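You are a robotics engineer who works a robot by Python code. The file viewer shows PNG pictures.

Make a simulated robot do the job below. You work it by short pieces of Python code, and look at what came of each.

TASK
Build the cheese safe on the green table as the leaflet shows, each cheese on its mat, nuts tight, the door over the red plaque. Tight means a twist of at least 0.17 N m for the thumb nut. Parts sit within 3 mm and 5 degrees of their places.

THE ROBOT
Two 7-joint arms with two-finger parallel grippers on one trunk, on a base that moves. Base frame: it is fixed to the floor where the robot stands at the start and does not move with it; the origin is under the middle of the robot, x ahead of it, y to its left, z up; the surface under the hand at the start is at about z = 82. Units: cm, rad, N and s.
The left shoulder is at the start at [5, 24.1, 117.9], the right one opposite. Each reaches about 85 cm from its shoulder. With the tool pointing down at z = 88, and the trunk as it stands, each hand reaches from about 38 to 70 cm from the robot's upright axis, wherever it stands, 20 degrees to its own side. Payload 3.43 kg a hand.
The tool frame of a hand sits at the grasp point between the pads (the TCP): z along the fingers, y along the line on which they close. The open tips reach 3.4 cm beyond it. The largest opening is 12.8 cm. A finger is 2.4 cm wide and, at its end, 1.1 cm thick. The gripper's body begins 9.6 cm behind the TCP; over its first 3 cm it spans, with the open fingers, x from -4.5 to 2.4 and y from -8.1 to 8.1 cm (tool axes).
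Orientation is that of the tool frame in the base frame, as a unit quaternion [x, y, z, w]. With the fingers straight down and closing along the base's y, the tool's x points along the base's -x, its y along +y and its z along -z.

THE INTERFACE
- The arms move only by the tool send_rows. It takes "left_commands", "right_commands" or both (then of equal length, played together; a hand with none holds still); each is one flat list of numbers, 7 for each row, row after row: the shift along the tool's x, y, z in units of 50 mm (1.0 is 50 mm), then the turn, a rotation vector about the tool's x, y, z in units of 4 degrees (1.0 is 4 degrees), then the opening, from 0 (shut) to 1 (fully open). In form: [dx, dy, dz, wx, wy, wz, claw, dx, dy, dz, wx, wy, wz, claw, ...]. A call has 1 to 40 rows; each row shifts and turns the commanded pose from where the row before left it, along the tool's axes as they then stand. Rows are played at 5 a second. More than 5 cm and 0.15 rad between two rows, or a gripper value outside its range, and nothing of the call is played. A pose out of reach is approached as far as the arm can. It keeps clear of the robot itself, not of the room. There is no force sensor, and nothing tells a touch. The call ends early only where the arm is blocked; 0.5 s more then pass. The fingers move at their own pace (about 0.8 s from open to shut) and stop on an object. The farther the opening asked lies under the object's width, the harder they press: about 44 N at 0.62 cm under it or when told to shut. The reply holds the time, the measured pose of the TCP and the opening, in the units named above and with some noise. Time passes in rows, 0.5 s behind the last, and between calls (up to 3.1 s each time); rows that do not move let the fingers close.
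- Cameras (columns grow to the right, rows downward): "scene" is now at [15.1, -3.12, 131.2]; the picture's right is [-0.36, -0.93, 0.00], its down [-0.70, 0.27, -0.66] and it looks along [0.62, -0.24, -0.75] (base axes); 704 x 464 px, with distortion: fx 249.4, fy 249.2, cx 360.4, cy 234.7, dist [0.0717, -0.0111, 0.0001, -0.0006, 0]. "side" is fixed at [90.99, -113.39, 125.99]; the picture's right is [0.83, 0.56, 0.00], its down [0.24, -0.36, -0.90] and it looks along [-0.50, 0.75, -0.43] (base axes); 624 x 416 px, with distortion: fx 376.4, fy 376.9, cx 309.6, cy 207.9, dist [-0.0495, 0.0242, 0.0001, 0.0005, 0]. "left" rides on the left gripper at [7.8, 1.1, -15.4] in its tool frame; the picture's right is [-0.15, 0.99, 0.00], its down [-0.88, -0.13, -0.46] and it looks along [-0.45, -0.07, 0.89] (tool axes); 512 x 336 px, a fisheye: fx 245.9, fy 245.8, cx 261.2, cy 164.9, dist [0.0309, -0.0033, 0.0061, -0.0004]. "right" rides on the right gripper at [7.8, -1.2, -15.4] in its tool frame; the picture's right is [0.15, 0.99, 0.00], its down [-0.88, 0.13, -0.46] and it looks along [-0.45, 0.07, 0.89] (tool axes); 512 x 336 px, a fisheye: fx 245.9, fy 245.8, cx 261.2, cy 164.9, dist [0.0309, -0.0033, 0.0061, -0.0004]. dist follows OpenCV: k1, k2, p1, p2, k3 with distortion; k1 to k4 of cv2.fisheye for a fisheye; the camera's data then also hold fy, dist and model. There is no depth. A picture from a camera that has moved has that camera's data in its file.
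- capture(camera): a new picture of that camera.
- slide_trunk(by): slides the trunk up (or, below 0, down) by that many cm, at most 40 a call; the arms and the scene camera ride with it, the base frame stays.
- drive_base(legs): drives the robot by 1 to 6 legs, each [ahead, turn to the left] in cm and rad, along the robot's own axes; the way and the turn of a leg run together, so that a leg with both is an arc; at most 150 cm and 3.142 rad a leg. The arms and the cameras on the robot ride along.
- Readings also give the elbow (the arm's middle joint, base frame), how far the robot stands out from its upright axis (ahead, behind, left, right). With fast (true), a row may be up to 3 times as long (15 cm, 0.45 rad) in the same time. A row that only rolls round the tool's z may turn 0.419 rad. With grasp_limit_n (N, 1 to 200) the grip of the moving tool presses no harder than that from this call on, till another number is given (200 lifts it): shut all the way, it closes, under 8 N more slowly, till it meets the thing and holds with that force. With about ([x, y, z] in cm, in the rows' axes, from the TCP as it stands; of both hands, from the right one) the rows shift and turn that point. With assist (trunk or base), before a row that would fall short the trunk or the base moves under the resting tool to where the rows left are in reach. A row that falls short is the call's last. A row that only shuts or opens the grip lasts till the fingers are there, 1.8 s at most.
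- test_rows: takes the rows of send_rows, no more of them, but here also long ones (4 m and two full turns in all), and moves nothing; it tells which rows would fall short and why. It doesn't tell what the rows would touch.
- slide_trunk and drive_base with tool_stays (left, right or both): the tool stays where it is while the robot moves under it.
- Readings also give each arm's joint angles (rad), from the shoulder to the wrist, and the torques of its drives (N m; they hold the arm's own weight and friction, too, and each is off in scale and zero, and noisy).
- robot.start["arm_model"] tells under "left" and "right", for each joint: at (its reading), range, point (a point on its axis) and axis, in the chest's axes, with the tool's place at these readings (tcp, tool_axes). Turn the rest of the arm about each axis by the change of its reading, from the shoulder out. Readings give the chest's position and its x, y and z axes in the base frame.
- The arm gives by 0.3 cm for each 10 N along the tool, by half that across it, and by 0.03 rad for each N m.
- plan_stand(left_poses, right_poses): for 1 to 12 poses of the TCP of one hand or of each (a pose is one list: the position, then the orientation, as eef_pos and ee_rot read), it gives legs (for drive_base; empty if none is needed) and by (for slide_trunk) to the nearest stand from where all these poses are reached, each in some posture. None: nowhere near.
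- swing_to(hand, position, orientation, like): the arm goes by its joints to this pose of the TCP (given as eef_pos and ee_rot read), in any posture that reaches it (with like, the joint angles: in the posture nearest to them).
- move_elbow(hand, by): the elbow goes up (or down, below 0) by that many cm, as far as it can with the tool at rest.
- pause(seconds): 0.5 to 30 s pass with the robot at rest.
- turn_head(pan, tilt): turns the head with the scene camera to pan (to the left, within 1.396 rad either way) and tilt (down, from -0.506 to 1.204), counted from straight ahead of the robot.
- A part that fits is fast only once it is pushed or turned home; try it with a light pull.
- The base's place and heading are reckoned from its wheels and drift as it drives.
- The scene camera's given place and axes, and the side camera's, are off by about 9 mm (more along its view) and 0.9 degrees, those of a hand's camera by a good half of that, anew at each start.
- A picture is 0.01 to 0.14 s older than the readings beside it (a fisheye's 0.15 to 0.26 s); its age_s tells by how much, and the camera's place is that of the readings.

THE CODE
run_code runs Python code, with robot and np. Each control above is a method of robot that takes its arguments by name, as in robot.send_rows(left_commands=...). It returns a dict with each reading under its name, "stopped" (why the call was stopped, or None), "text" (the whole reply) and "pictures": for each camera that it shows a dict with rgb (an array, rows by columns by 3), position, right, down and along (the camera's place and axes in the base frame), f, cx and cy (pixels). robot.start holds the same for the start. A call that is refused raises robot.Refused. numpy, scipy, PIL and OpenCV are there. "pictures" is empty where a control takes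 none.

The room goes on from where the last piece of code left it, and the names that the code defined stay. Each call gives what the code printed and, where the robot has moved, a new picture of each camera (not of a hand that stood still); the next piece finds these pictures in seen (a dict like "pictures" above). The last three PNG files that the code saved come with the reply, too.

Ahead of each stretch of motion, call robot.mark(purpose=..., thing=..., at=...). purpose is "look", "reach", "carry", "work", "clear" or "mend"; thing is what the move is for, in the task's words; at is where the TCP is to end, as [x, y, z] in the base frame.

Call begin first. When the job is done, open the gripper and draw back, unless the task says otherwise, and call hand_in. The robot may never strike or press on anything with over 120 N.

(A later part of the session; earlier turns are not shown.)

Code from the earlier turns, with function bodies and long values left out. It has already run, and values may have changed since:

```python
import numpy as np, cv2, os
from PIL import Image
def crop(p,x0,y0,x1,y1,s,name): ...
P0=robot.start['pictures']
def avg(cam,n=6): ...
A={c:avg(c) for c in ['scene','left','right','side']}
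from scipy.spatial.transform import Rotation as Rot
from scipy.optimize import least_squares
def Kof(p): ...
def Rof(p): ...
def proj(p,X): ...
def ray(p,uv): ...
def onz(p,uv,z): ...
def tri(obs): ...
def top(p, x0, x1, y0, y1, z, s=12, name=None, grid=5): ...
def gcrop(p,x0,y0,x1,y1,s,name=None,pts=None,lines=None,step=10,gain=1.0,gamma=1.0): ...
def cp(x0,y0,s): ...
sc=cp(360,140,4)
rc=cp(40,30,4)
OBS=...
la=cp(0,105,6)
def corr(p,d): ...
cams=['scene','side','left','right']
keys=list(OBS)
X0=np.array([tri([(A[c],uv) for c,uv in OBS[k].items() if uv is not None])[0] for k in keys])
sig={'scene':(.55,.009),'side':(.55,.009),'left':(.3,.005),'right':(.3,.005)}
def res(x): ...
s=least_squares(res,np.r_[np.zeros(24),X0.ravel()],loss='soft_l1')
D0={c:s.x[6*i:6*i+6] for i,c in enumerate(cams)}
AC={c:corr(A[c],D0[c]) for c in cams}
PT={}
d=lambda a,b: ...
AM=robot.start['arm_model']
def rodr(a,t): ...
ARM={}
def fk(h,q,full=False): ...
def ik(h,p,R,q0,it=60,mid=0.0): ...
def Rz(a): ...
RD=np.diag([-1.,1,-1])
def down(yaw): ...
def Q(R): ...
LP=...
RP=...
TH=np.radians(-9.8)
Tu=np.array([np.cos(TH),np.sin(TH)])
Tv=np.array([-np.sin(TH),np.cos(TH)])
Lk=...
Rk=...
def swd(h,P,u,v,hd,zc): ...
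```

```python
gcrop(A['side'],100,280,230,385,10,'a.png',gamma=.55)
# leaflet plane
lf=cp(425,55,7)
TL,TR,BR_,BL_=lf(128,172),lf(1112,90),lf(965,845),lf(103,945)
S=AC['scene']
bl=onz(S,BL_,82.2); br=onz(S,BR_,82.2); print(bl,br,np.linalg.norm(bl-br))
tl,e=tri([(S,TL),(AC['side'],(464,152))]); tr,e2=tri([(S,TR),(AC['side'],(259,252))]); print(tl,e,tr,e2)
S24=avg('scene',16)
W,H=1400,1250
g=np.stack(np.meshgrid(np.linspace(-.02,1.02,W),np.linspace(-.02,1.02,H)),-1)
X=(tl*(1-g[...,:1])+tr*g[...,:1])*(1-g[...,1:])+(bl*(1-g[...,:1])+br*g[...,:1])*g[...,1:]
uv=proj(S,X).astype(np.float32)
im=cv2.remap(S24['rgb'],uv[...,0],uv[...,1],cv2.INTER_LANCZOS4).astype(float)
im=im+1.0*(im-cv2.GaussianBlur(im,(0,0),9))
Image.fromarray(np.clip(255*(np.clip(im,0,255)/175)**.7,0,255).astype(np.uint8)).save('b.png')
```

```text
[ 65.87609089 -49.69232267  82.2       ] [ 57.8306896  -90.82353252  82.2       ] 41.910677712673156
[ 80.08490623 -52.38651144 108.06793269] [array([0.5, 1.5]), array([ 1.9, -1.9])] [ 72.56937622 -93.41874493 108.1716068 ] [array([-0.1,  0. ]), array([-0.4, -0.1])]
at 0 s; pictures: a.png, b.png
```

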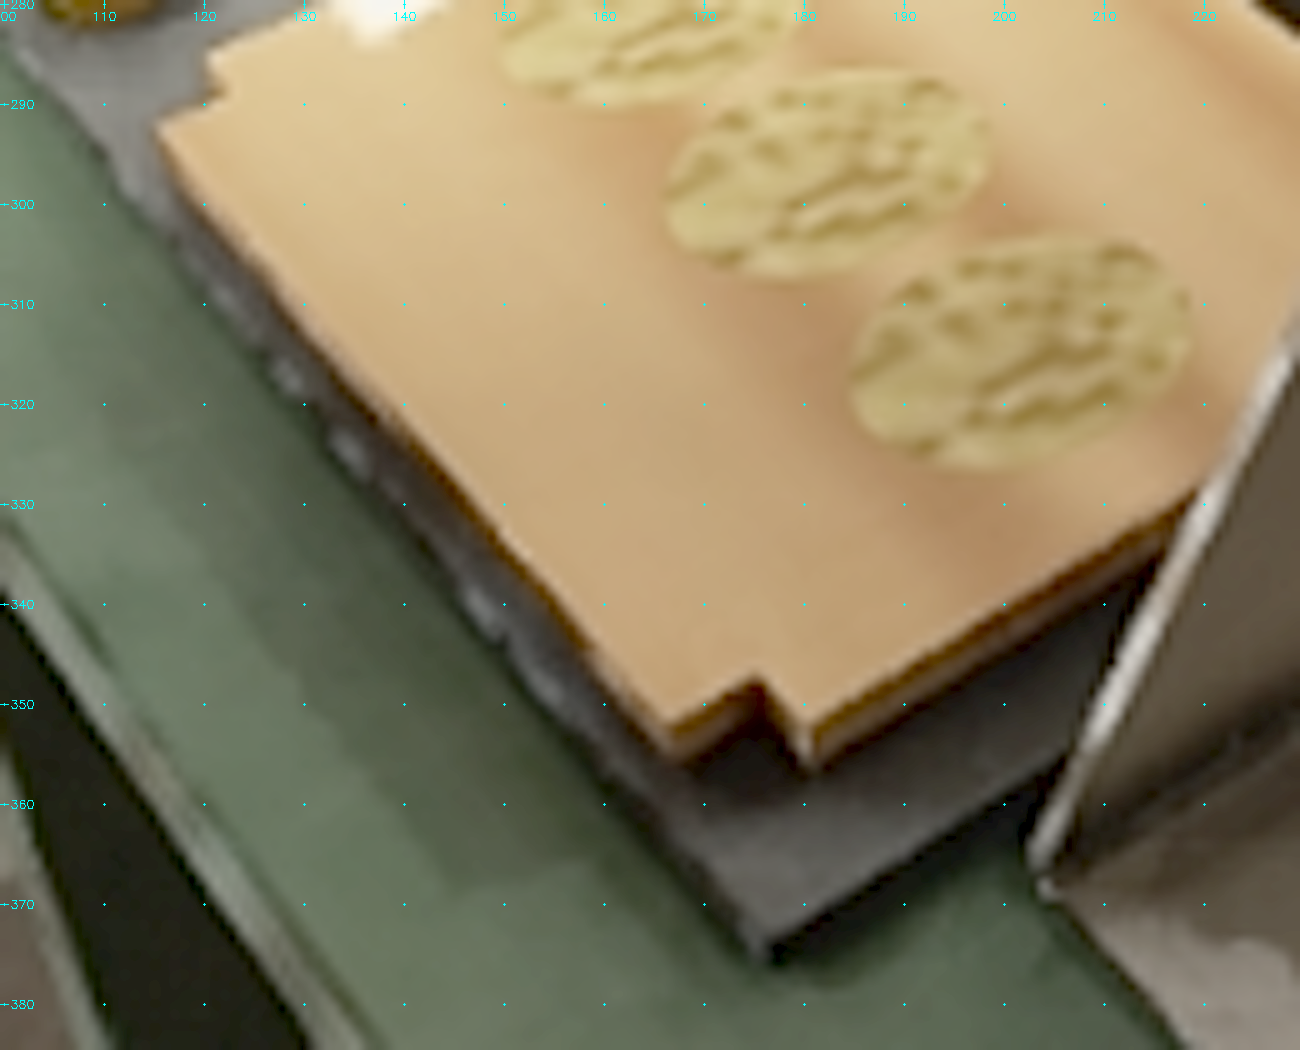

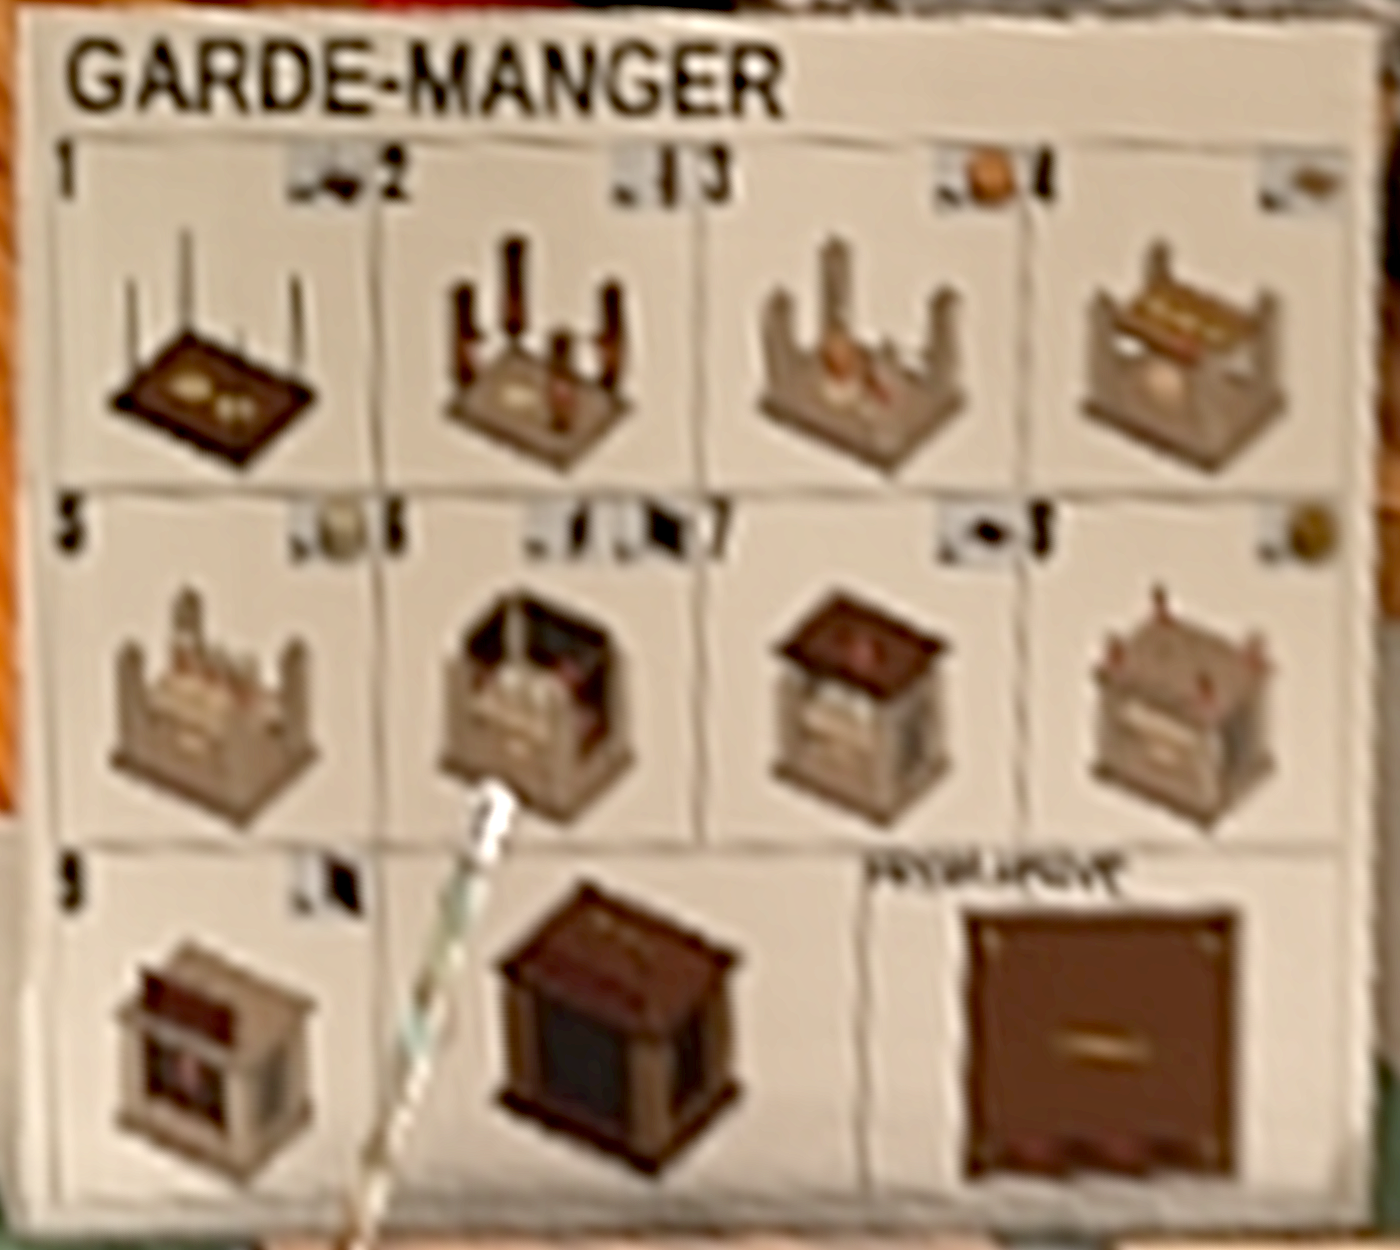

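```python
for nm,uv in {'chairleg1':(154,209),'chairleg2':(175,228),'tableleg':(193,224),'chairleg3':(226,210),'bin':(75,295),'bin2':(30,315)}.items(): print(nm,np.round(onz(AC['side'],uv,0)))
for nm,uv in {'legL':(262,420),'legR':(520,362),'rad':(600,375),'rad2':(570,345)}.items(): print(nm,np.round(onz(AC['scene'],uv,0)))
top(AC['right'],-60,120,-160,60,0,5,'a.png',grid=20)
# robot body outline check in side picture
box=lambda x0,x1,y0,y1,z:[[x0,y0,z],[x1,y0,z],[x1,y1,z],[x0,y1,z],[x0,y0,z]]
gcrop(AC['side'],200,0,340,220,5,'b.png',lines=[box(-10,10,-16,16,80),box(-10,10,-14,14,100),box(-10,10,-14,14,110)],step=20)
```

```text
chairleg1 [-148.   33.    0.]
chairleg2 [-110.   23.    0.]
tableleg [-105.   34.    0.]
chairleg3 [-102.   63.    0.]
bin [-95. -54.   0.]
bin2 [-98. -74.  -0.]
legL [43. 29.  0.]
legR [ 22. -88.   0.]
rad [   7. -118.    0.]
rad2 [  21. -117.    0.]
at 0 s; pictures: a.png, b.png
```

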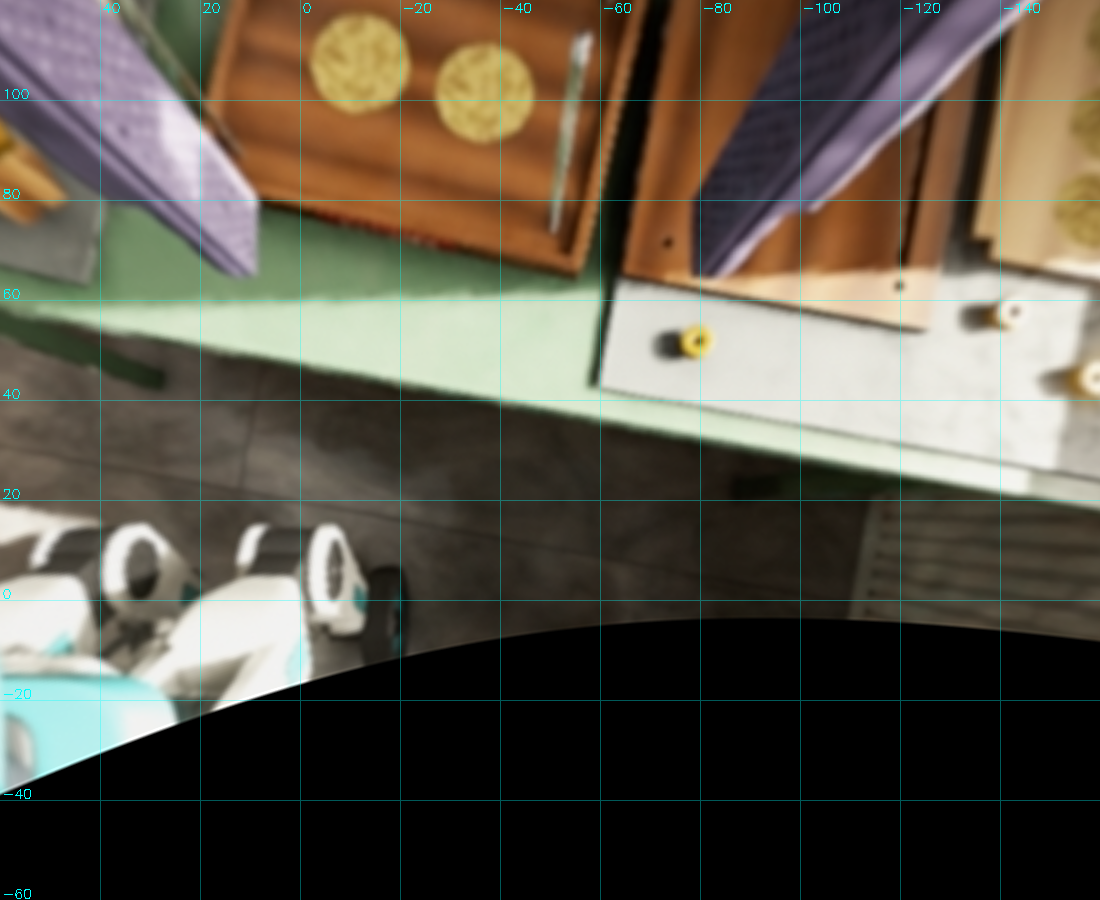

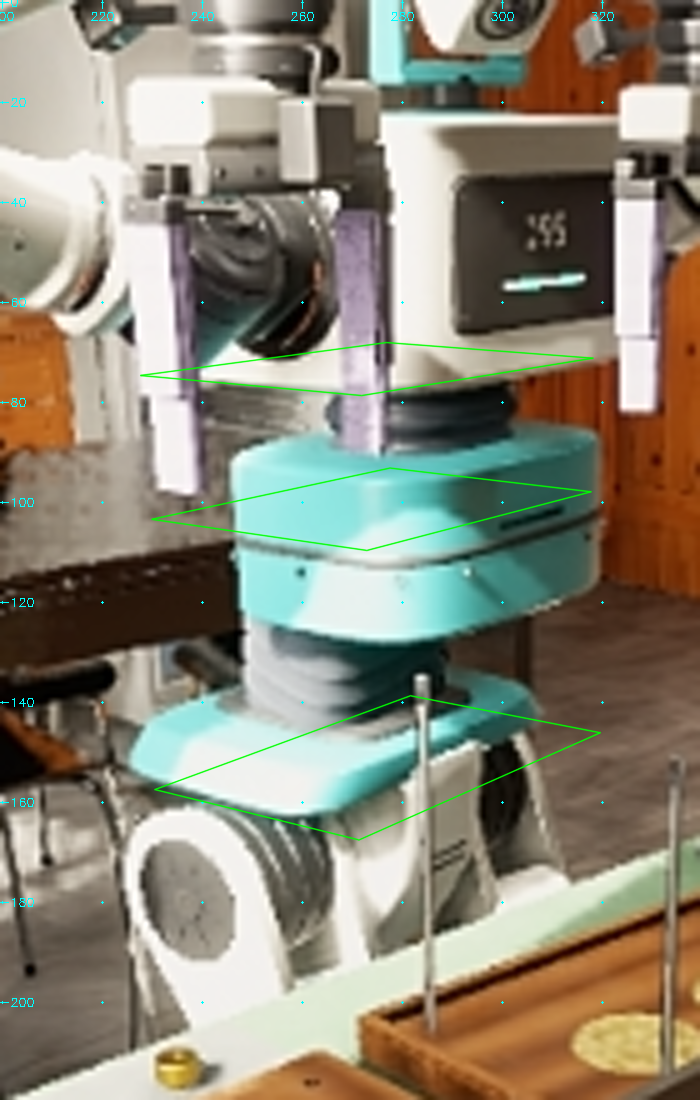

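```python
m=ARM['left']; qs=np.zeros(7); qs[3]=2.48; print('min sw',np.linalg.norm(fk('left',qs,True)[2][5]-fk('left',qs,True)[2][1]))
rng=np.random.default_rng(0)
def chestT(u,v,hd,zc): return np.r_[u*Tu+v*Tv,zc],Rz(hd)
def best_ik(h,P,R,ch,n=8):
    o,Rc=ch; p=Rc.T@(np.array(P)-o); Rr=Rc.T@R; lo,hi=ARM[h]['rng'].T; best=None
    for i in range(n):
        q0=ARM[h]['at'] if i==0 else lo+(hi-lo)*rng.uniform(.15,.85,7)
        q,ep,er=ik(h,p,Rr,q0,50,mid=.15)
        mg=np.minimum(q-lo,hi-q)[:6].min()
        sc_=(ep+20*er>0.15, -mg if ep+20*er<=.15 else ep+20*er)
        if best is None or sc_<best[0]: best=(sc_,q,ep,mg)
    return best
for st in [(13,-27.5,-12,120),(15,-27.5,-12,120)]:
    ch=chestT(*st); print(st,np.round(ch[0],1))
    for h,KK in (('left',Lk),('right',Rk)):
        print(h,[(k,round(b[3],2) if not b[0][0] else 'X%.1f'%b[2]) for k,P in KK.items() for b in [best_ik(h,P,down(-13),ch,4)]])
```

```text
min sw 23.614496321485124
(13, -27.5, -12, 120) [  8.1 -29.3 120. ]
left [('P1', 'X0.3'), ('P1u', np.float64(0.14)), ('P2', np.float64(0.48)), ('P3', np.float64(0.49)), ('P4', np.float64(0.62)), ('P4u', np.float64(0.4)), ('c1', np.float64(0.2)), ('w2', np.float64(0.65)), ('w3', np.float64(0.68)), ('pan', np.float64(0.34)), ('door', np.float64(0.35)), ('dooru', np.float64(0.32)), ('FL', np.float64(0.29)), ('FR', np.float64(0.37)), ('BR', np.float64(0.1)), ('BL', np.float64(0.24)), ('BRd', np.float64(0.25)), ('FLd', np.float64(0.26)), ('matR', np.float64(0.55)), ('doorp', np.float64(0.31)), ('doorpd', np.float64(0.49))]
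right [('roof', np.float64(0.41)), ('n1', np.float64(0.05)), ('n4', np.float64(0.68)), ('shelf', np.float64(0.42)), ('shelfF', np.float64(0.38)), ('BL', np.float64(0.04)), ('FL', np.float64(0.2)), ('FR', np.float64(0.36)), ('roofp', np.float64(0.53))]
(15, -27.5, -12, 120) [ 10.1 -29.7 120. ]
left [('P1', 'X1.4'), ('P1u', np.float64(0.12)), ('P2', np.float64(0.52)), ('P3', np.float64(0.42)), ('P4', np.float64(0.54)), ('P4u', np.float64(0.34)), ('c1', np.float64(0.14)), ('w2', np.float64(0.65)), ('w3', np.float64(0.68)), ('pan', np.float64(0.46)), ('door', np.float64(0.58)), ('dooru', np.float64(0.15)), ('FL', np.float64(0.26)), ('FR', np.float64(0.37)), ('BR', np.float64(0.16)), ('BL', np.float64(0.25)), ('BRd', np.float64(0.28)), ('FLd', np.float64(0.19)), ('matR', np.float64(0.54)), ('doorp', np.float64(0.32)), ('doorpd', np.float64(0.43))]
right [('roof', np.float64(0.57)), ('n1', 'X0.7'), ('n4', np.float64(0.62)), ('shelf', np.float64(0.43)), ('shelfF', np.float64(0.48)), ('BL', np.float64(0.1)), ('FL', np.float64(0.2)), ('FR', np.float64(0.3)), ('roofp', np.float64(0.51))]
at 0 s; pictures: none, as the robot has not moved
```

```python
def simlegs(legs,x=0,y=0,h=0):
    for a,t in legs:
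        for i in range(200): h+=t/400; x+=a/200*np.cos(h); y+=a/200*np.sin(h); h+=t/400
    return np.array([x,y,h])
tgt=np.r_[12*Tu-28.5*Tv,np.radians(-11.5)]
def mk(p): 
    t2=tgt[2]-p[0]; return [[0,p[0]],[p[1],0],[10*t2,t2]]
s=least_squares(lambda p:simlegs(mk(p))[:2]-tgt[:2],[-1.5,20]); legs=[[round(float(a),2),round(float(t),3)] for a,t in mk(s.x)]
print(tgt,legs)
robot.mark(purpose='reach',thing='posts and base of the cheese safe',at=[35.4,-41.2,113.8])
r=robot.drive_base(legs=legs); print(r['text'])
r=robot.turn_head(pan=0.1,tilt=0.92); print(r['text'])
```

```text
[  6.97392406 -30.1266391   -0.20071286] [[0.0, -1.622], [19.84, 0.0], [14.21, 1.421]]
clock: 9.1
left_eef_pos: [35.72, -41.26, 113.54]
left_ee_rot: [0.106, 0.994, -0.001, 0.0]
left_opening: 12.8
left_joint angles: [2.152, 0.082, -1.494, 1.702, -0.981, 1.604, -1.487]
left_joint torques: [13.27, 1.89, 5.51, -2.78, 0.08, 0.09, -0.02]
left_elbow: [42.52, -12.01, 134.92]
right_eef_pos: [24.34, -74.53, 113.61]
right_ee_rot: [0.107, 0.994, 0.0, 0.0]
right_opening: 12.78
right_joint angles: [0.623, 1.873, -0.056, 2.138, 2.121, -1.901, 0.557]
right_joint torques: [3.37, 9.25, 6.06, -2.71, -0.01, 0.02, 0.01]
right_elbow: [-2.3, -82.46, 126.29]
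trunk travel left (down, up): [-35.0, 5.1]
robot x, y, heading: [7.5, -29.96, -0.217]
stands out: [37.2, 28.0, 30.1, 60.8]
chest position: [7.37, -29.72, 117.9]
chest axes: [[0.9772, -0.2121, 0.0002], [0.2121, 0.9772, 0.0003], [-0.0003, -0.0003, 1.0]]
head pan, tilt: [-0.368, 0.846]
clock: 10.4
left_eef_pos: [35.76, -41.22, 113.54]
left_ee_rot: [0.105, 0.994, -0.001, 0.0]
left_opening: 12.8
left_joint angles: [2.152, 0.082, -1.496, 1.702, -0.981, 1.606, -1.487]
left_joint torques: [12.37, 2.83, 5.44, -2.57, 0.03, 0.02, -0.02]
left_elbow: [42.52, -12.01, 134.92]
right_eef_pos: [24.38, -74.5, 113.63]
right_ee_rot: [0.107, 0.994, -0.001, 0.0]
right_opening: 12.78
right_joint angles: [0.623, 1.873, -0.056, 2.138, 2.121, -1.901, 0.559]
right_joint torques: [2.43, 10.23, 6.51, -3.31, -0.03, 0.01, 0.02]
right_elbow: [-2.3, -82.46, 126.29]
trunk travel left (down, up): [-35.0, 5.1]
robot x, y, heading: [7.51, -29.96, -0.217]
stands out: [37.2, 28.0, 30.2, 60.8]
chest position: [7.4, -29.69, 117.9]
chest axes: [[0.9773, -0.2119, 0.0], [0.2119, 0.9773, 0.0], [0.0, 0.0, 1.0]]
head pan, tilt: [0.099, 0.92]
at 10 s; pictures: scene, right, left, side
```

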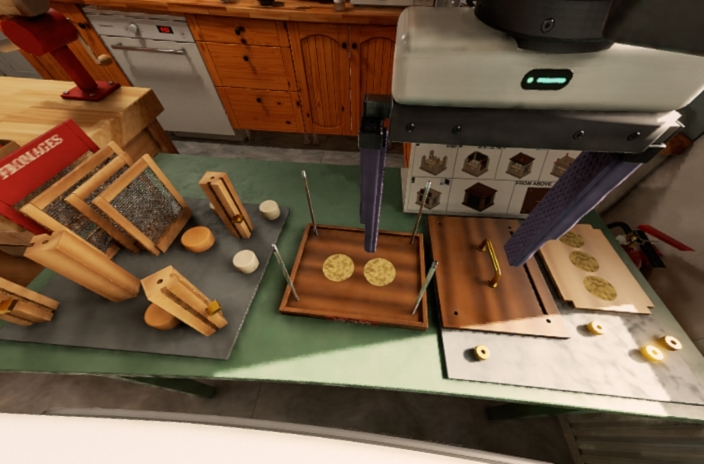

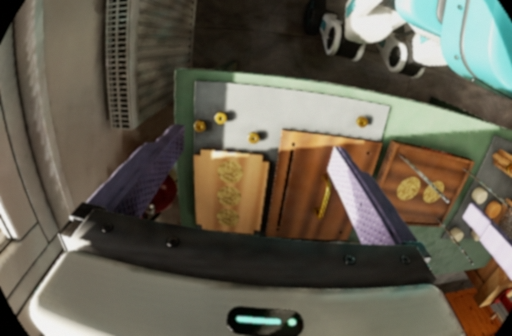

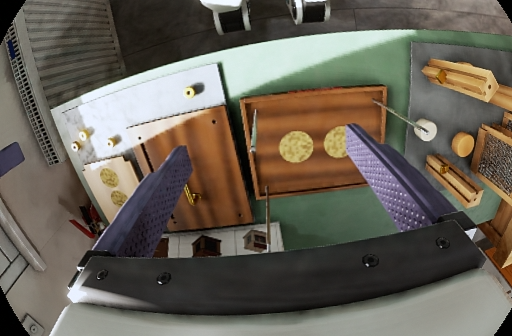

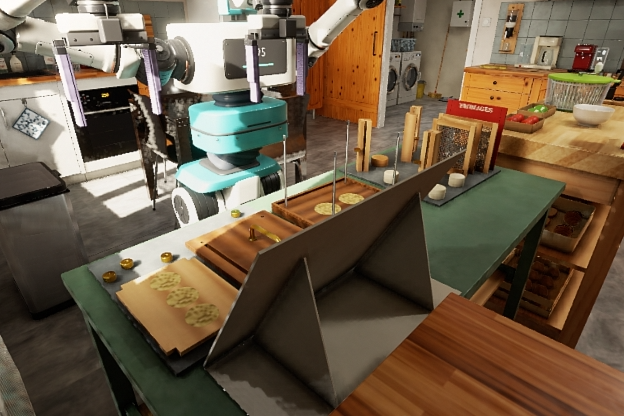

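```python
LAST=r
def avg(cam,n=5):
    ps=[robot.capture(camera=cam)['pictures'][cam] for i in range(n)]
    p=dict(ps[-1]); p['rgb']=np.mean([q['rgb'].astype(float) for q in ps],0).round().astype(np.uint8)
    for k in ['position','right','down','along']: p[k]=np.mean([q[k] for q in ps],0)
    p['sd']=np.std([np.r_[q['position'],q['along']] for q in ps],0); p['cam']=cam
    return p
B={c:avg(c) for c in ['scene','left','right','side']}
for c in B: print(c,B[c]['position'],B[c]['sd'])
gcrop(B['scene'],0,110,290,370,4.6,'a.png')
gcrop(B['left'],235,35,512,240,5,'b.png')
gcrop(B['right'],170,65,400,245,6,'c.png',gamma=.8)
```

```text
scene [ 22.43 -32.08 130.59] [0. 0. 0. 0. 0. 0.]
left [ 28.46 -38.42 129.08] [0. 0. 0. 0. 0. 0.]
right [ 16.6  -74.13 128.98] [0.00000000e+00 0.00000000e+00 0.00000000e+00 5.55111512e-17
 0.00000000e+00 1.11022302e-16]
side [  91.   -113.39  125.99] [0.00000000e+00 1.42108547e-14 1.42108547e-14 0.00000000e+00
 0.00000000e+00 0.00000000e+00]
at 10 s; pictures: a.png, b.png, c.png
```

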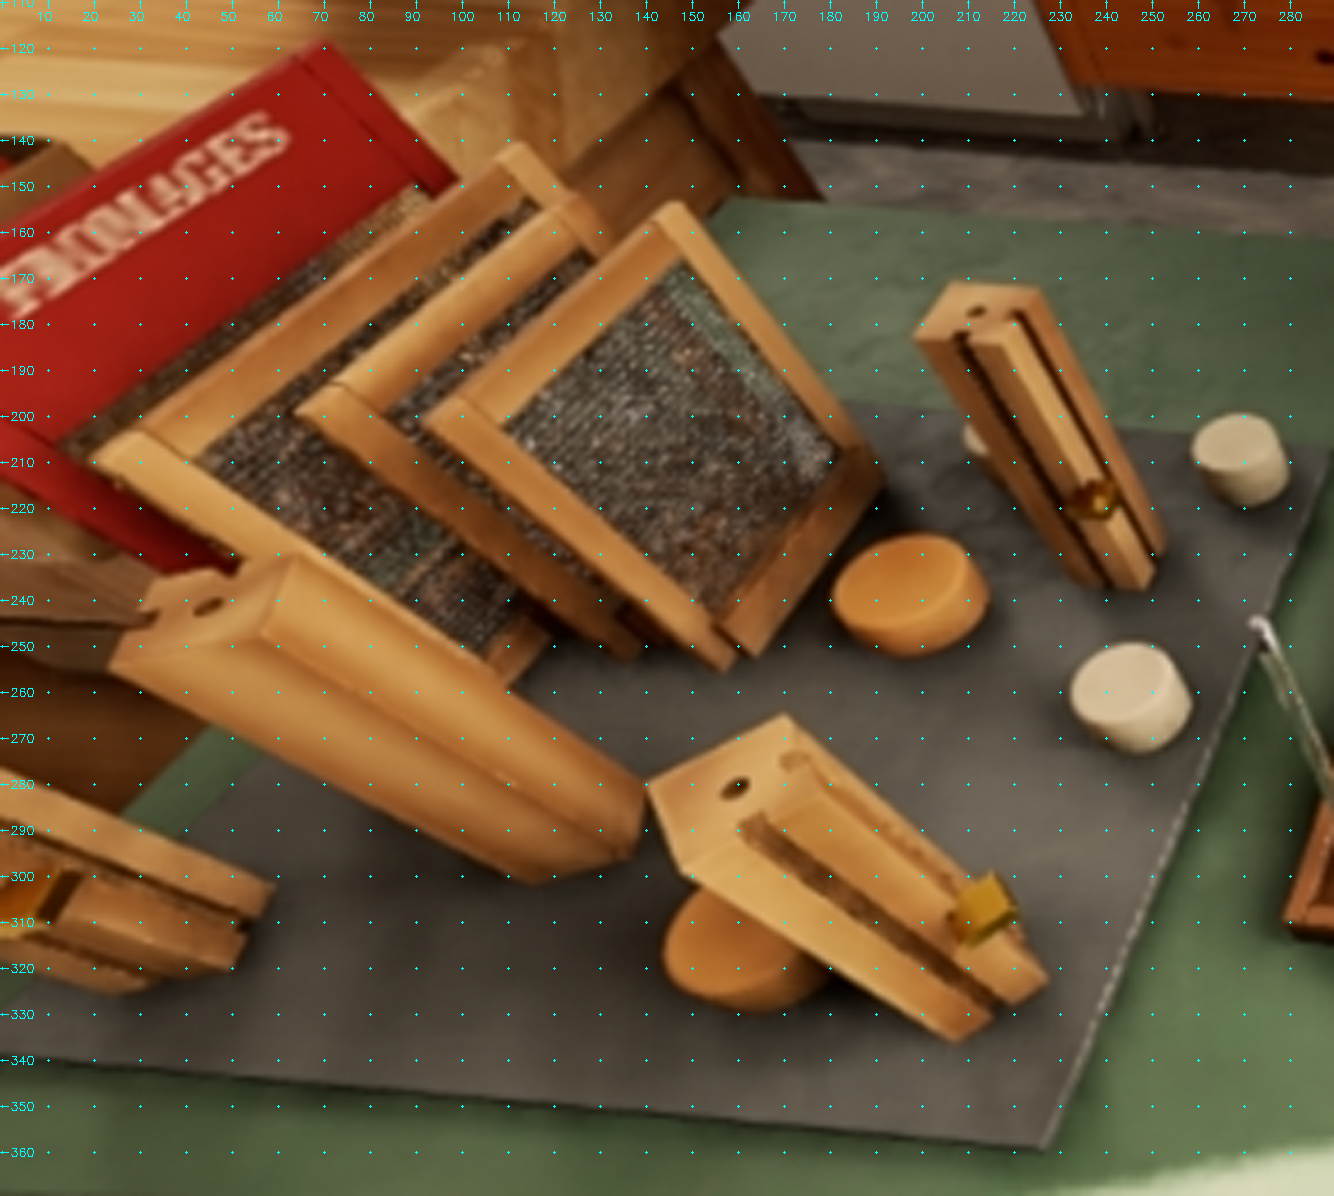

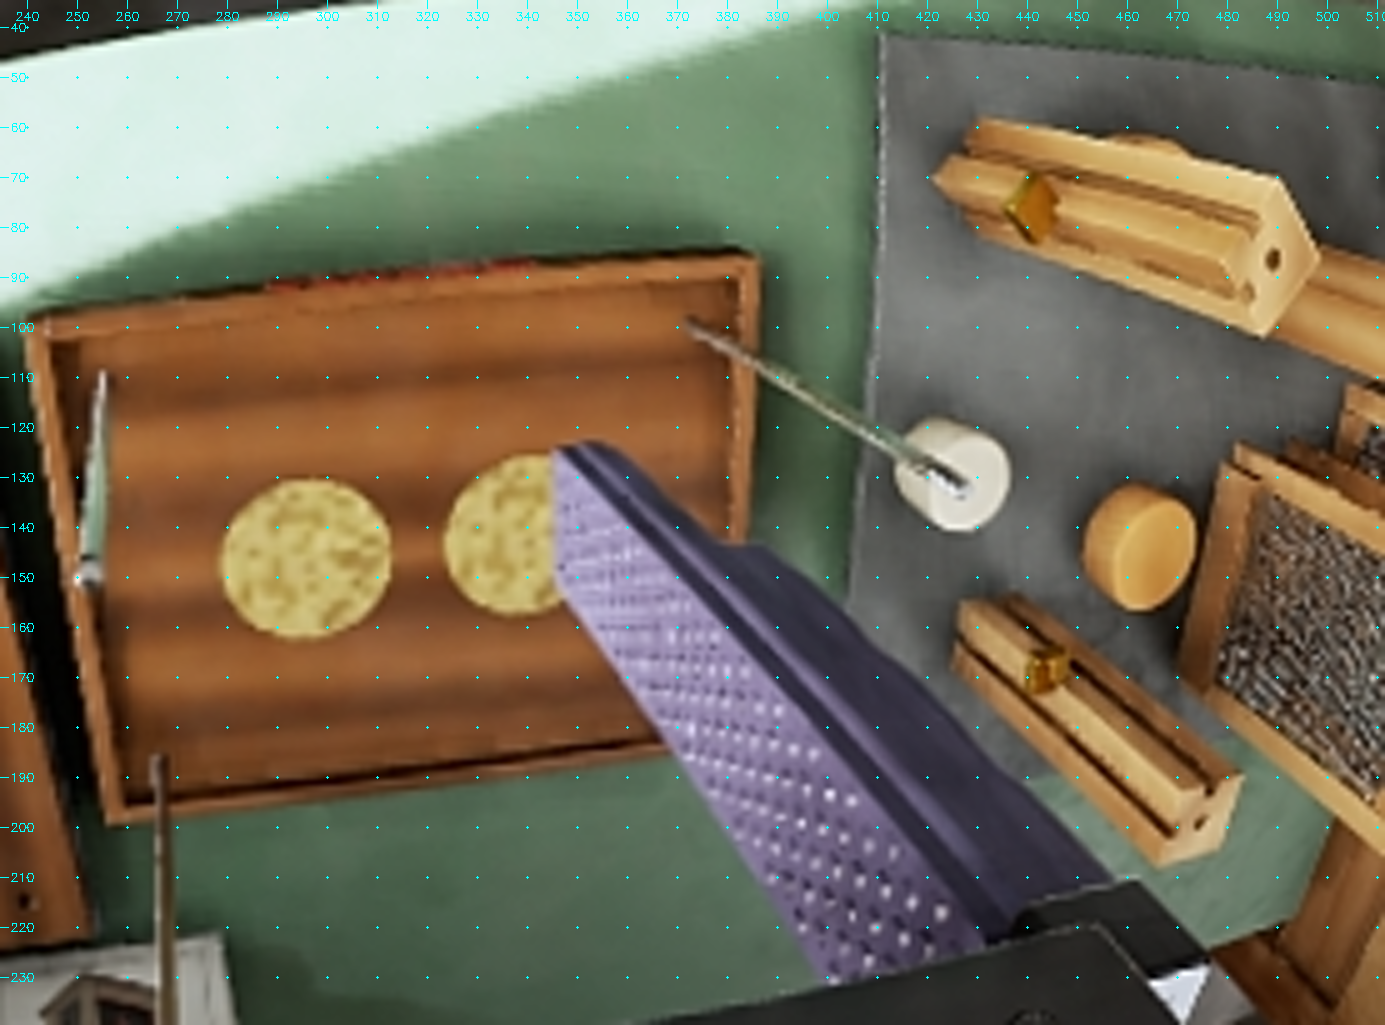

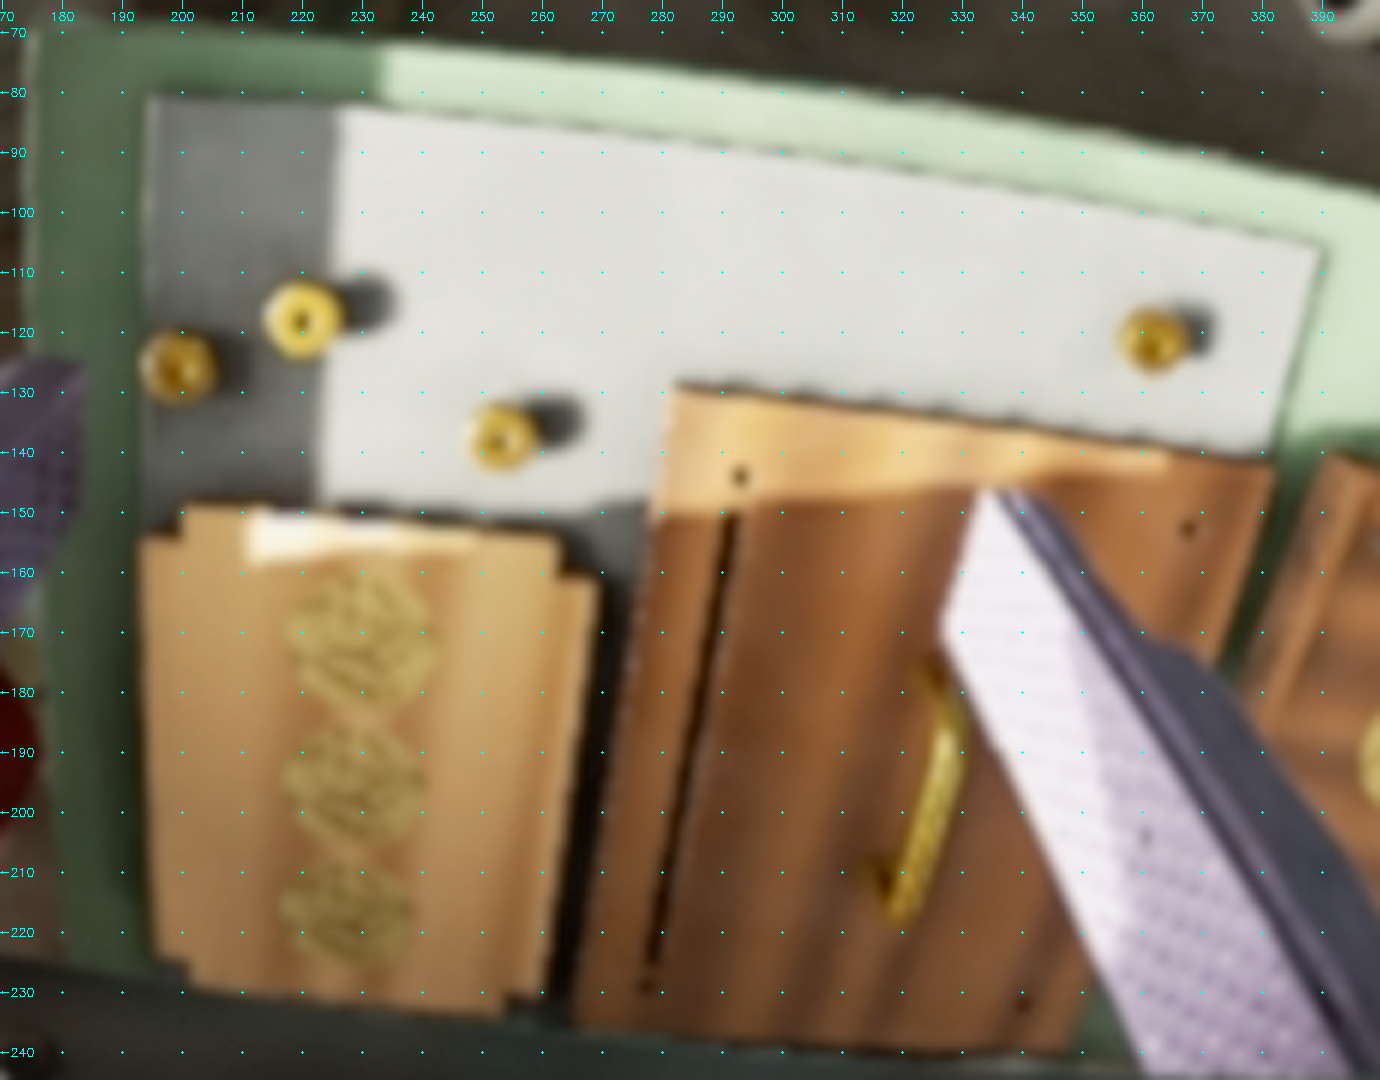

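```python
src=r'''
import numpy as np, cv2
from scipy.spatial.transform import Rotation as Rot
from scipy.ndimage import map_coordinates, gaussian_filter1d
def rv(v):
    t=np.sqrt(v[0]*v[0]+v[1]*v[1]+v[2]*v[2])
    if t<1e-12: return np.eye(3)
    a=np.asarray(v)/t; K=np.array([[0,-a[2],a[1]],[a[2],0,-a[0]],[-a[1],a[0],0]]); return np.eye(3)+np.sin(t)*K+(1-np.cos(t))*K@K
def rz(t): c,s=np.cos(t),np.sin(t); return np.array([[c,-s,0],[s,c,0],[0,0,1.]])
def Rof(p):
    if 'R' in p: return p['R']
    R=np.array([p['right'],p['down'],p['along']],float).T
    u,s,vt=np.linalg.svd(R); return u@vt
def addpar(n,v,sig):
    v=np.array(v,float).ravel(); PAR[n]=v.copy(); PRI[n]=(v.copy(),np.ones_like(v)*np.array(sig,float))
def handpose(sn,h):
    S=SN[sn]; p,R=S[h]; d=PAR['h_%s@%s'%(h,sn)]
    p=p+d[:3]; R=rv(d[3:])@R
    return standT(S['stand'],p,R)
def standT(st,p,R):
    k='stand%s'%st
    if k in PAR:
        d=PAR[k]; Z=rz(d[2]); c=np.array([45.,-35,0]); p=Z@(p-c)+c+[d[0],d[1],0]; R=Z@R
    return p,R
def camdeps(sn,c):
    S=SN[sn]; L=['m_'+c]
    if c in('left','right'): L.append('h_%s@%s'%(c,sn))
    if c=='scene': L.append('h_scene@'+sn)
    k='stand%s'%(S['stand'] if c!='side' else 0)
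    if k in PAR: L.append(k)
    return L
def cam(sn,c):
    S=SN[sn]; q=dict(S['pic'][c])
    if c in('left','right'):
        p,R=handpose(sn,c); mp,mR=MOUNT[c]; p=p+R@mp; R=R@mR
    elif c=='scene':
        d=PAR['h_scene@'+sn]; p,R=standT(S['stand'],q['position']+d[:3],rv(d[3:])@q['R0'])
    else: p,R=standT(0,q['position'],q['R0'])
    d=PAR['m_'+c]; q['position']=p+R@d[:3]; q['R']=R@rv(d[3:6]); q['right'],q['down'],q['along']=q['R'].T
    return q
def addsnap(sn,rd,pics,stand):
    S={'stand':stand,'pic':{},'rd':{k:v for k,v in rd.items() if k not in('pictures','arm_model')}}
    for h in('left','right'):
        S[h]=(np.array(rd[h+'_eef_pos'],float),Rot.from_quat(rd[h+'_ee_rot']).as_matrix()); S[h+'_open']=rd[h+'_opening']
        if h in pics and h in MOUNT:
            # the picture's axes carry more digits than the quaternion
            R=Rof(pics[h])@MOUNT[h][1].T; S[h]=(S[h][0],R)
        addpar('h_%s@%s'%(h,sn),np.zeros(6),[.05,.05,.05,.0015,.0015,.0015])
    addpar('h_scene@'+sn,np.zeros(6),[.04,.04,.04,.001,.001,.001])
    for c,p in pics.items():
        p=dict(p); p['R0']=Rof(p); S['pic'][c]=p
    SN[sn]=S
def odeps(o,sn):
    O=OBJ[o]; L=list(O['par'])
    if O.get('held'):
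        L.append('h_%s@%s'%(O['held'],sn)); k='stand%s'%SN[sn]['stand']
        if k in PAR: L.append(k)
    return L
def opose(o,sn=None):
    O=OBJ[o]; d=PAR[O['par'][0]]
    if len(d)==3: return d,np.eye(3)
    p=d[:3]; R=rv([d[4],d[5],0])@rz(d[3]) if len(d)==6 else rz(d[3])
    if O.get('held'):
        hp,hR=handpose(sn,O['held']); G=O['G']; return hp+hR@G@p,hR@G@R
    return p,R
def opts(o,sn,C,idx=None):
    O=OBJ[o]; p,R=opose(o,sn); X,T=O['geo'](O,R.T@(C['position']-p))
    if idx is not None: X=X[idx];T=T[idx]
    return X@R.T+p,T@R.T
def blockres(b):
    C=cam(b['sn'],b['c'])
    if b['kind']=='pt':
        if 'loc' in b:
            p,R=opose(b['o'],b['sn']); X=p+R@(b['loc']() if callable(b['loc']) else np.asarray(b['loc'],float))
        else: X=PAR[b['o']]
        return (proj(C,X)-b['m'])/b['sig']
    X,T=opts(b['o'],b['sn'],C,b['idx'])
    return ((proj(C,X)-b['m'])*b['n']).sum(1)/b['sig']
def bdeps(b):
    L=camdeps(b['sn'],b['c'])+([b['o']] if (b['kind']=='pt' and 'loc' not in b) else odeps(b['o'],b['sn']))
    return list(dict.fromkeys(L))
def solve(blocks,free=None,it=6,verbose=False,rob=1.5):
    names=list(dict.fromkeys(n for b in blocks for n in bdeps(b)))
    if free is not None: names=[n for n in names if (free(n) if callable(free) else n in free)]
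    off={};N=0
    for n in names: off[n]=N; N+=len(PAR[n])
    blocks=[b for b in blocks if any(n in off for n in bdeps(b))]
    for k in range(it):
        H=np.zeros((N,N)); g=np.zeros(N); tot=0;cnt=0
        for b in blocks:
            r=blockres(b); w=b.get('w',1)/(1+(r/rob)**2); cols=[];J=[]
            for n in bdeps(b):
                if n not in off: continue
                v=PAR[n]
                for j in range(len(v)):
                    if PRI[n][1][j]<1e-6: continue
                    v[j]+=1e-5; J.append((blockres(b)-r)/1e-5); v[j]-=1e-5; cols.append(off[n]+j)
            if not cols: continue
            J=np.array(J).T; H[np.ix_(cols,cols)]+=J.T@(J*w[:,None]); g[cols]+=J.T@(w*r); tot+=np.minimum(r*r,9).sum();cnt+=len(r)
        for n in names:
            m,s=PRI[n]; s=np.maximum(s,1e-7); i=np.arange(off[n],off[n]+len(m)); H[i,i]+=1/s**2; g[i]+=(PAR[n]-m)/s**2
        sc=1/np.sqrt(np.diag(H)); Hi=np.linalg.inv(H*sc*sc[:,None])*sc*sc[:,None]; d=-Hi@g
        for n in names: PAR[n]+=d[off[n]:off[n]+len(PAR[n])]
        if np.abs(d).max()<2e-3: break
    if verbose: print('solve: N',N,'rms',round(np.sqrt(tot/max(cnt,1)),3),'its',k+1)
    for n in names: SD[n]=np.sqrt(np.diag(Hi))[off[n]:off[n]+len(PAR[n])]
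# ---- occlusion
def hitbox(o,X,p,R,lo,hi,mg):
    a=R.T@(o-p); D=(X-o)@R; lo=np.array(lo)-mg; hi=np.array(hi)+mg
    with np.errstate(divide='ignore',invalid='ignore'):
        t1=(lo-a)/D; t2=(hi-a)/D
    tn=np.minimum(t1,t2).max(1); tf=np.maximum(t1,t2).min(1)
    return (tn<tf)&(tn<1)&(tf>0)&(tn>0)
def hitcyl(o,X,p,R,c,r,z0,z1,mg):
    a=R.T@(o-p)-[c[0],c[1],0]; D=(X-o)@R; r=r+mg
    A=D[:,0]**2+D[:,1]**2+1e-12; B=a[0]*D[:,0]+a[1]*D[:,1]; Cc=a[0]**2+a[1]**2-r*r; ds=B*B-A*Cc; sq=np.sqrt(np.maximum(ds,0))
    with np.errstate(divide='ignore',invalid='ignore'):
        t1=(z0-mg-a[2])/D[:,2]; t2=(z1+mg-a[2])/D[:,2]
    tn=np.maximum((-B-sq)/A,np.minimum(t1,t2)); tf=np.minimum((-B+sq)/A,np.maximum(t1,t2))
    return (ds>0)&(tn<tf)&(tn<1)&(tn>0)
def gripboxes(op):
    w=op/2
    return [((-1.25,w,-1),(1.25,w+1.2,3.45)),((-1.25,-w-1.2,-1),(1.25,-w,3.45)),((-1.25,w,-9.6),(1.25,w+1.9,-.7)),((-1.25,-w-1.9,-9.6),(1.25,-w,-.7)),((-2.4,-8.2,-16),(2.4,8.2,-9.6)),((-4.6,-3,-16),(0,3,-9.6)),((-4,-4,-28),(4,4,-16))]
def visible(sn,c,C,X,me):
    o=C['position']; v=np.ones(len(X),bool)
    for n in SN[sn].get('objs',[]):
        O=OBJ[n]; p,R=opose(n,sn); mg=-.04 if n==me else (.25 if O.get('small',True) else -.04)
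        for s in O['solid'](O):
            if s[0]=='box': v&=~hitbox(o,X,p,R,s[1],s[2],mg if n==me or len(s)<4 else s[3])
            else: v&=~hitcyl(o,X,p,R,s[1],s[2],s[3],s[4],mg)
    for h in('left','right'):
        p,R=handpose(sn,h)
        for lo,hi in gripboxes(SN[sn][h+'_open']): v&=~hitbox(o,X,p,R,lo,hi,.2)
        if c!=h: v&=~hitbox(o,X,p,R,(3,-3.5,-20),(10,3.5,-13.5),0)
    if c=='side' and LEAF is not None:
        a,b,d=LEAF; n=np.cross(b-a,d-a); t=((a-o)@n)/((X-o)@n); Y=o+(X-o)*t[:,None]-a
        s1=Y@(b-a)/((b-a)@(b-a)); s2=Y@(d-a)/((d-a)@(d-a)); v&=~((t>0)&(t<1)&(s1>-.02)&(s1<1.02)&(s2>-.02)&(s2<1.035))
    return v
def measure(sn,c,o,rng=2.5,thr=5,sig=.35,sel=None):
    C=cam(sn,c); X,T=opts(o,sn,C); uv=proj(C,X); t=proj(C,X+T*.02)-uv; ln=np.linalg.norm(t,axis=1); t/=np.maximum(ln,1e-9)[:,None]; n=np.c_[-t[:,1],t[:,0]]
    im=C['rgb']; h,w=im.shape[:2]; Xc=(X-C['position'])@C['R']
    ok=(uv[:,0]>4)&(uv[:,0]<w-5)&(uv[:,1]>4)&(uv[:,1]<h-5)&(Xc[:,2]>.3*np.linalg.norm(Xc,axis=1))&(ln>.02*.2*C['f']/np.linalg.norm(Xc,axis=1))&visible(sn,c,C,X,o)
    if C['model']=='fisheye': ok&=np.hypot(uv[:,0]-C['cx'],uv[:,1]-C['cy'])<265
    if sel is not None: ok&=sel(X,uv)
    idx=np.where(ok)[0]
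    if len(idx)<3: return None
    P=SN[sn]['pic'][c]
    if 'spl' not in P:
        from scipy.ndimage import spline_filter
        P['spl']=[spline_filter((im[...,k]/255.)**GAM*255,3).astype(np.float32) for k in range(3)]
    s=np.arange(-rng-1.5,rng+1.51,.25); al=np.array([-1,0,1.])
    G=uv[idx,None,None]+n[idx,None,None]*s[None,:,None,None]+t[idx,None,None]*al[None,None,:,None]
    prof=np.stack([map_coordinates(P['spl'][k],[G[...,1],G[...,0]],order=3,prefilter=False,mode='nearest').mean(2) for k in range(3)],-1)
    g=np.linalg.norm(gaussian_filter1d(prof,1.6,axis=1,order=1,mode='nearest'),axis=2)*4
    pk=(g[:,1:-1]>=g[:,:-2])&(g[:,1:-1]>g[:,2:]); sc=g[:,1:-1]*pk*np.exp(-.5*(s[1:-1]/(rng*.6))**2)*(np.abs(s[1:-1])<=rng)
    j=sc.argmax(1)+1; I=np.arange(len(idx)); a,b,cc=g[I,j-1],g[I,j],g[I,j+1]
    d=s[j]+.25*.5*(a-cc)/np.minimum(a-2*b+cc,-1e-9); good=(b>thr)&(sc.max(1)>0)
    # drop samples that another visible model edge runs close beside
    U=uv[idx]; Nn=n[idx]; Tt=t[idx]; dd=U[None]-U[:,None]; dn=np.abs((dd*Nn[:,None]).sum(2)); dt=np.abs((dd*Tt[:,None]).sum(2))
    near=((dn>.3)&(dn<MINSEP[c])&(dt<3)&(np.abs(Tt@Tt.T)>.97)).any(1)
    wt=np.minimum(1,b/25)*np.where(near,OBJ[o].get('nearw',.15),1)
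    if good.sum()<3: return None
    wt=wt[good]; wt=wt*min(1,NCAP/wt.sum())
    return dict(kind='edge',sn=sn,c=c,o=o,idx=idx[good],m=(U+Nn*d[:,None])[good],n=Nn[good],sig=sig*(1.3 if c=='right' else 1),w=wt)
def segs(L,step=None):
    X=[];T=[]
    for a,b,k in L:
        a=np.array(a,float);b=np.array(b,float); t=(np.arange(k)+.5)/k*.92+.04
        X.append(a+(b-a)*t[:,None]); T.append(np.tile((b-a)/np.linalg.norm(b-a),(k,1)))
    return np.vstack(X),np.vstack(T)
def circ(c,r,k):
    t=np.arange(k)*2*np.pi/k; return np.array(c,float)+r*np.c_[np.cos(t),np.sin(t),0*t],np.c_[-np.sin(t),np.cos(t),0*t]
def sil(c,r,z0,z1,o,k):
    d=o[:2]-np.array(c[:2]); L=np.linalg.norm(d); a=np.arctan2(d[1],d[0]); b=np.arccos(min(r/L,.99))
    return segs([([c[0]+r*np.cos(a+s*b),c[1]+r*np.sin(a+s*b),z0],[c[0]+r*np.cos(a+s*b),c[1]+r*np.sin(a+s*b),z1],k) for s in(-1,1)])
def cat(*L): return np.vstack([a for a,b in L]),np.vstack([b for a,b in L])
def loop(P,k):
    return [(P[i],P[(i+1)%len(P)],k if np.isscalar(k) else k[i]) for i in range(len(P))]
def rect(x0,x1,y0,y1,z): return [(x0,y0,z),(x1,y0,z),(x1,y1,z),(x0,y1,z)]
def show(sn,c,objs,name=None,s=None,pad=12,box=None,gamma=1,meas=None,size=1100,dots=True):
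    C=cam(sn,c); U=[]
    for o in objs:
        X,T=opts(o,sn,C); v=visible(sn,c,C,X,o); uv=proj(C,X[v]); t=proj(C,X[v]+T[v]*.02)-uv; t/=np.maximum(np.linalg.norm(t,axis=1),1e-9)[:,None]; U.append(np.c_[uv,t])
    U=np.vstack(U) if U else np.zeros((0,4)); h,w=C['rgb'].shape[:2]; U=U[(U[:,0]>0)&(U[:,0]<w)&(U[:,1]>0)&(U[:,1]<h)]
    if box is None:
        if len(U)==0: return np.zeros((10,10,3),np.uint8)
        box=[U[:,0].min()-pad,U[:,1].min()-pad,U[:,0].max()+pad,U[:,1].max()+pad]
    x0,y0,x1,y1=max(0,int(box[0])),max(0,int(box[1])),min(w,int(box[2])),min(h,int(box[3]))
    if s is None: s=min(12,size/max(x1-x0,y1-y0))
    im=gcrop(C,x0,y0,x1,y1,s,gamma=gamma,step=20)
    if dots:
      for u in U:
        q=(u[:2]-[x0,y0]+.5)*s-.5; cv2.line(im,tuple(np.round((q-u[2:]*2)*16).astype(int).tolist()),tuple(np.round((q+u[2:]*2)*16).astype(int).tolist()),(0,255,0),1,cv2.LINE_AA,4)
    if name: Image.fromarray(im).save(name)
    return im
def tile(ims,name,maxw=1500):
    rows=[];cur=[];w=0
    for i in ims:
        if cur and w+i.shape[1]>maxw: rows.append(cur);cur=[];w=0
        cur.append(i);w+=i.shape[1]+4
    rows.append(cur); W=max(sum(i.shape[1]+4 for i in r) for r in rows); out=[]
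    for r in rows:
        h=max(i.shape[0] for i in r); o=np.zeros((h+4,W,3),np.uint8); x=0
        for i in r: o[:i.shape[0],x:x+i.shape[1]]=i; x+=i.shape[1]+4
        out.append(o)
    Image.fromarray(np.vstack(out)).save(name)
'''
open('lib1.py','w').write(src)
PAR={};PRI={};SD={};SN={};OBJ={};MOUNT={};LEAF=None;GAM=1.0;NCAP=60;MINSEP={'left':2.2,'scene':2.5,'side':2.2,'right':3.5}
exec(src)
np.set_printoptions(precision=3,suppress=True,linewidth=160)
for h in('left','right'):
    ms=[]
    for rd,pp in((robot.start,A),(LAST,B)):
        R=Rot.from_quat(rd[h+'_ee_rot']).as_matrix(); mp=R.T@(pp[h]['position']-rd[h+'_eef_pos']); mR=R.T@Rof(pp[h]); ms.append((mp,mR)); print(h,mp,Rot.from_matrix(mR).as_rotvec())
    MOUNT[h]=((ms[0][0]+ms[1][0])/2,Rot.from_matrix([ms[0][1],ms[1][1]]).mean().as_matrix())
print(P0['left']['position'],A['left']['position'],LAST['left_eef_pos'],LAST['left_ee_rot'])
```

```text
left [  7.74    1.069 -15.234] [-0.355 -0.405  1.68 ]
left [  7.721   1.182 -15.544] [-0.35  -0.405  1.684]
right [  7.76  -1.11 -15.42] [-0.39  -0.336  1.395]
right [  7.677  -1.325 -15.349] [-0.391 -0.335  1.395]
[ 22.33  -4.14 128.99] [ 22.33  -4.14 128.99] [35.76, -41.22, 113.54] [0.105, 0.994, -0.001, 0.0]
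at 10 s; pictures: none, as the robot has not moved
```

```python
t=robot.test_rows(left_commands=[0,0,0,0,0,0,1]); print(t['text'], t.keys())
def chest_of(rd):
    R=np.array(rd['chest axes']).T; u,s,vt=np.linalg.svd(R); return np.array(rd['chest position']),u@vt
def fkw(h,rd):
    o,Rc=chest_of(rd); p,R=fk(h,rd[h+'_joint angles']); return o+Rc@p,Rc@R
for i in range(4):
    r=robot.pause(seconds=0.5)
    pl=robot.capture(camera='left')['pictures']['left']; ps=robot.capture(camera='scene')['pictures']['scene']
    print(r['clock'],r['left_eef_pos'],r['left_ee_rot'],fkw('left',r)[0],r['chest position'],r['chest axes'][0],r['robot x, y, heading'],'\n   ',pl['position'],Rot.from_matrix(Rof(pl)).as_rotvec(),ps['position'],Rot.from_matrix(Rof(ps)).as_rotvec(),r['left_joint angles'],r['left_joint torques'])
LAST=r
```

```text
every row is in reach dict_keys(['stopped', 'text', 'every row is in reach', 'pictures'])
10.9 [35.76, -41.22, 113.54] [0.105, 0.994, -0.001, 0.0] [ 35.693 -41.251 113.621] [7.4, -29.69, 117.89] [0.9773, -0.2119, 0.0] [7.51, -29.96, -0.217] 
    [ 28.46 -38.42 129.08] [2.242 1.554 0.374] [ 22.43 -32.08 130.59] [-1.752  1.962 -0.663] [2.152, 0.082, -1.496, 1.702, -0.981, 1.606, -1.487] [12.79, 2.6, 5.36, -2.84, 0.09, 0.04, -0.08]
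11.4 [35.76, -41.22, 113.54] [0.105, 0.994, -0.001, 0.0] [ 35.693 -41.251 113.631] [7.4, -29.69, 117.9] [0.9773, -0.2119, 0.0] [7.51, -29.96, -0.217] 
    [ 28.46 -38.42 129.08] [2.242 1.554 0.374] [ 22.43 -32.08 130.59] [-1.752  1.962 -0.663] [2.152, 0.082, -1.496, 1.702, -0.981, 1.606, -1.487] [12.73, 2.67, 5.7, -2.4, 0.09, -0.01, -0.07]
11.9 [35.76, -41.22, 113.54] [0.105, 0.994, -0.001, 0.0] [ 35.693 -41.251 113.621] [7.4, -29.69, 117.89] [0.9773, -0.2119, 0.0] [7.51, -29.96, -0.217] 
    [ 28.46 -38.42 129.08] [2.242 1.554 0.374] [ 22.43 -32.08 130.59] [-1.752  1.962 -0.663] [2.152, 0.082, -1.496, 1.702, -0.981, 1.606, -1.487] [12.74, 2.47, 5.5, -2.55, 0.09, 0.01, -0.05]
12.4 [35.76, -41.22, 113.54] [0.105, 0.994, -0.001, 0.0] [ 35.693 -41.251 113.631] [7.4, -29.69, 117.9] [0.9773, -0.2119, 0.0] [7.51, -29.96, -0.217] 
    [ 28.46 -38.43 129.08] [2.242 1.554 0.374] [ 22.43 -32.08 130.59] [-1.752  1.962 -0.663] [2.152, 0.082, -1.496, 1.702, -0.981, 1.606, -1.487] [12.65, 2.53, 5.61, -2.34, 0.05, 0.04, -0.06]
at 12 s; pictures: scene, side
```

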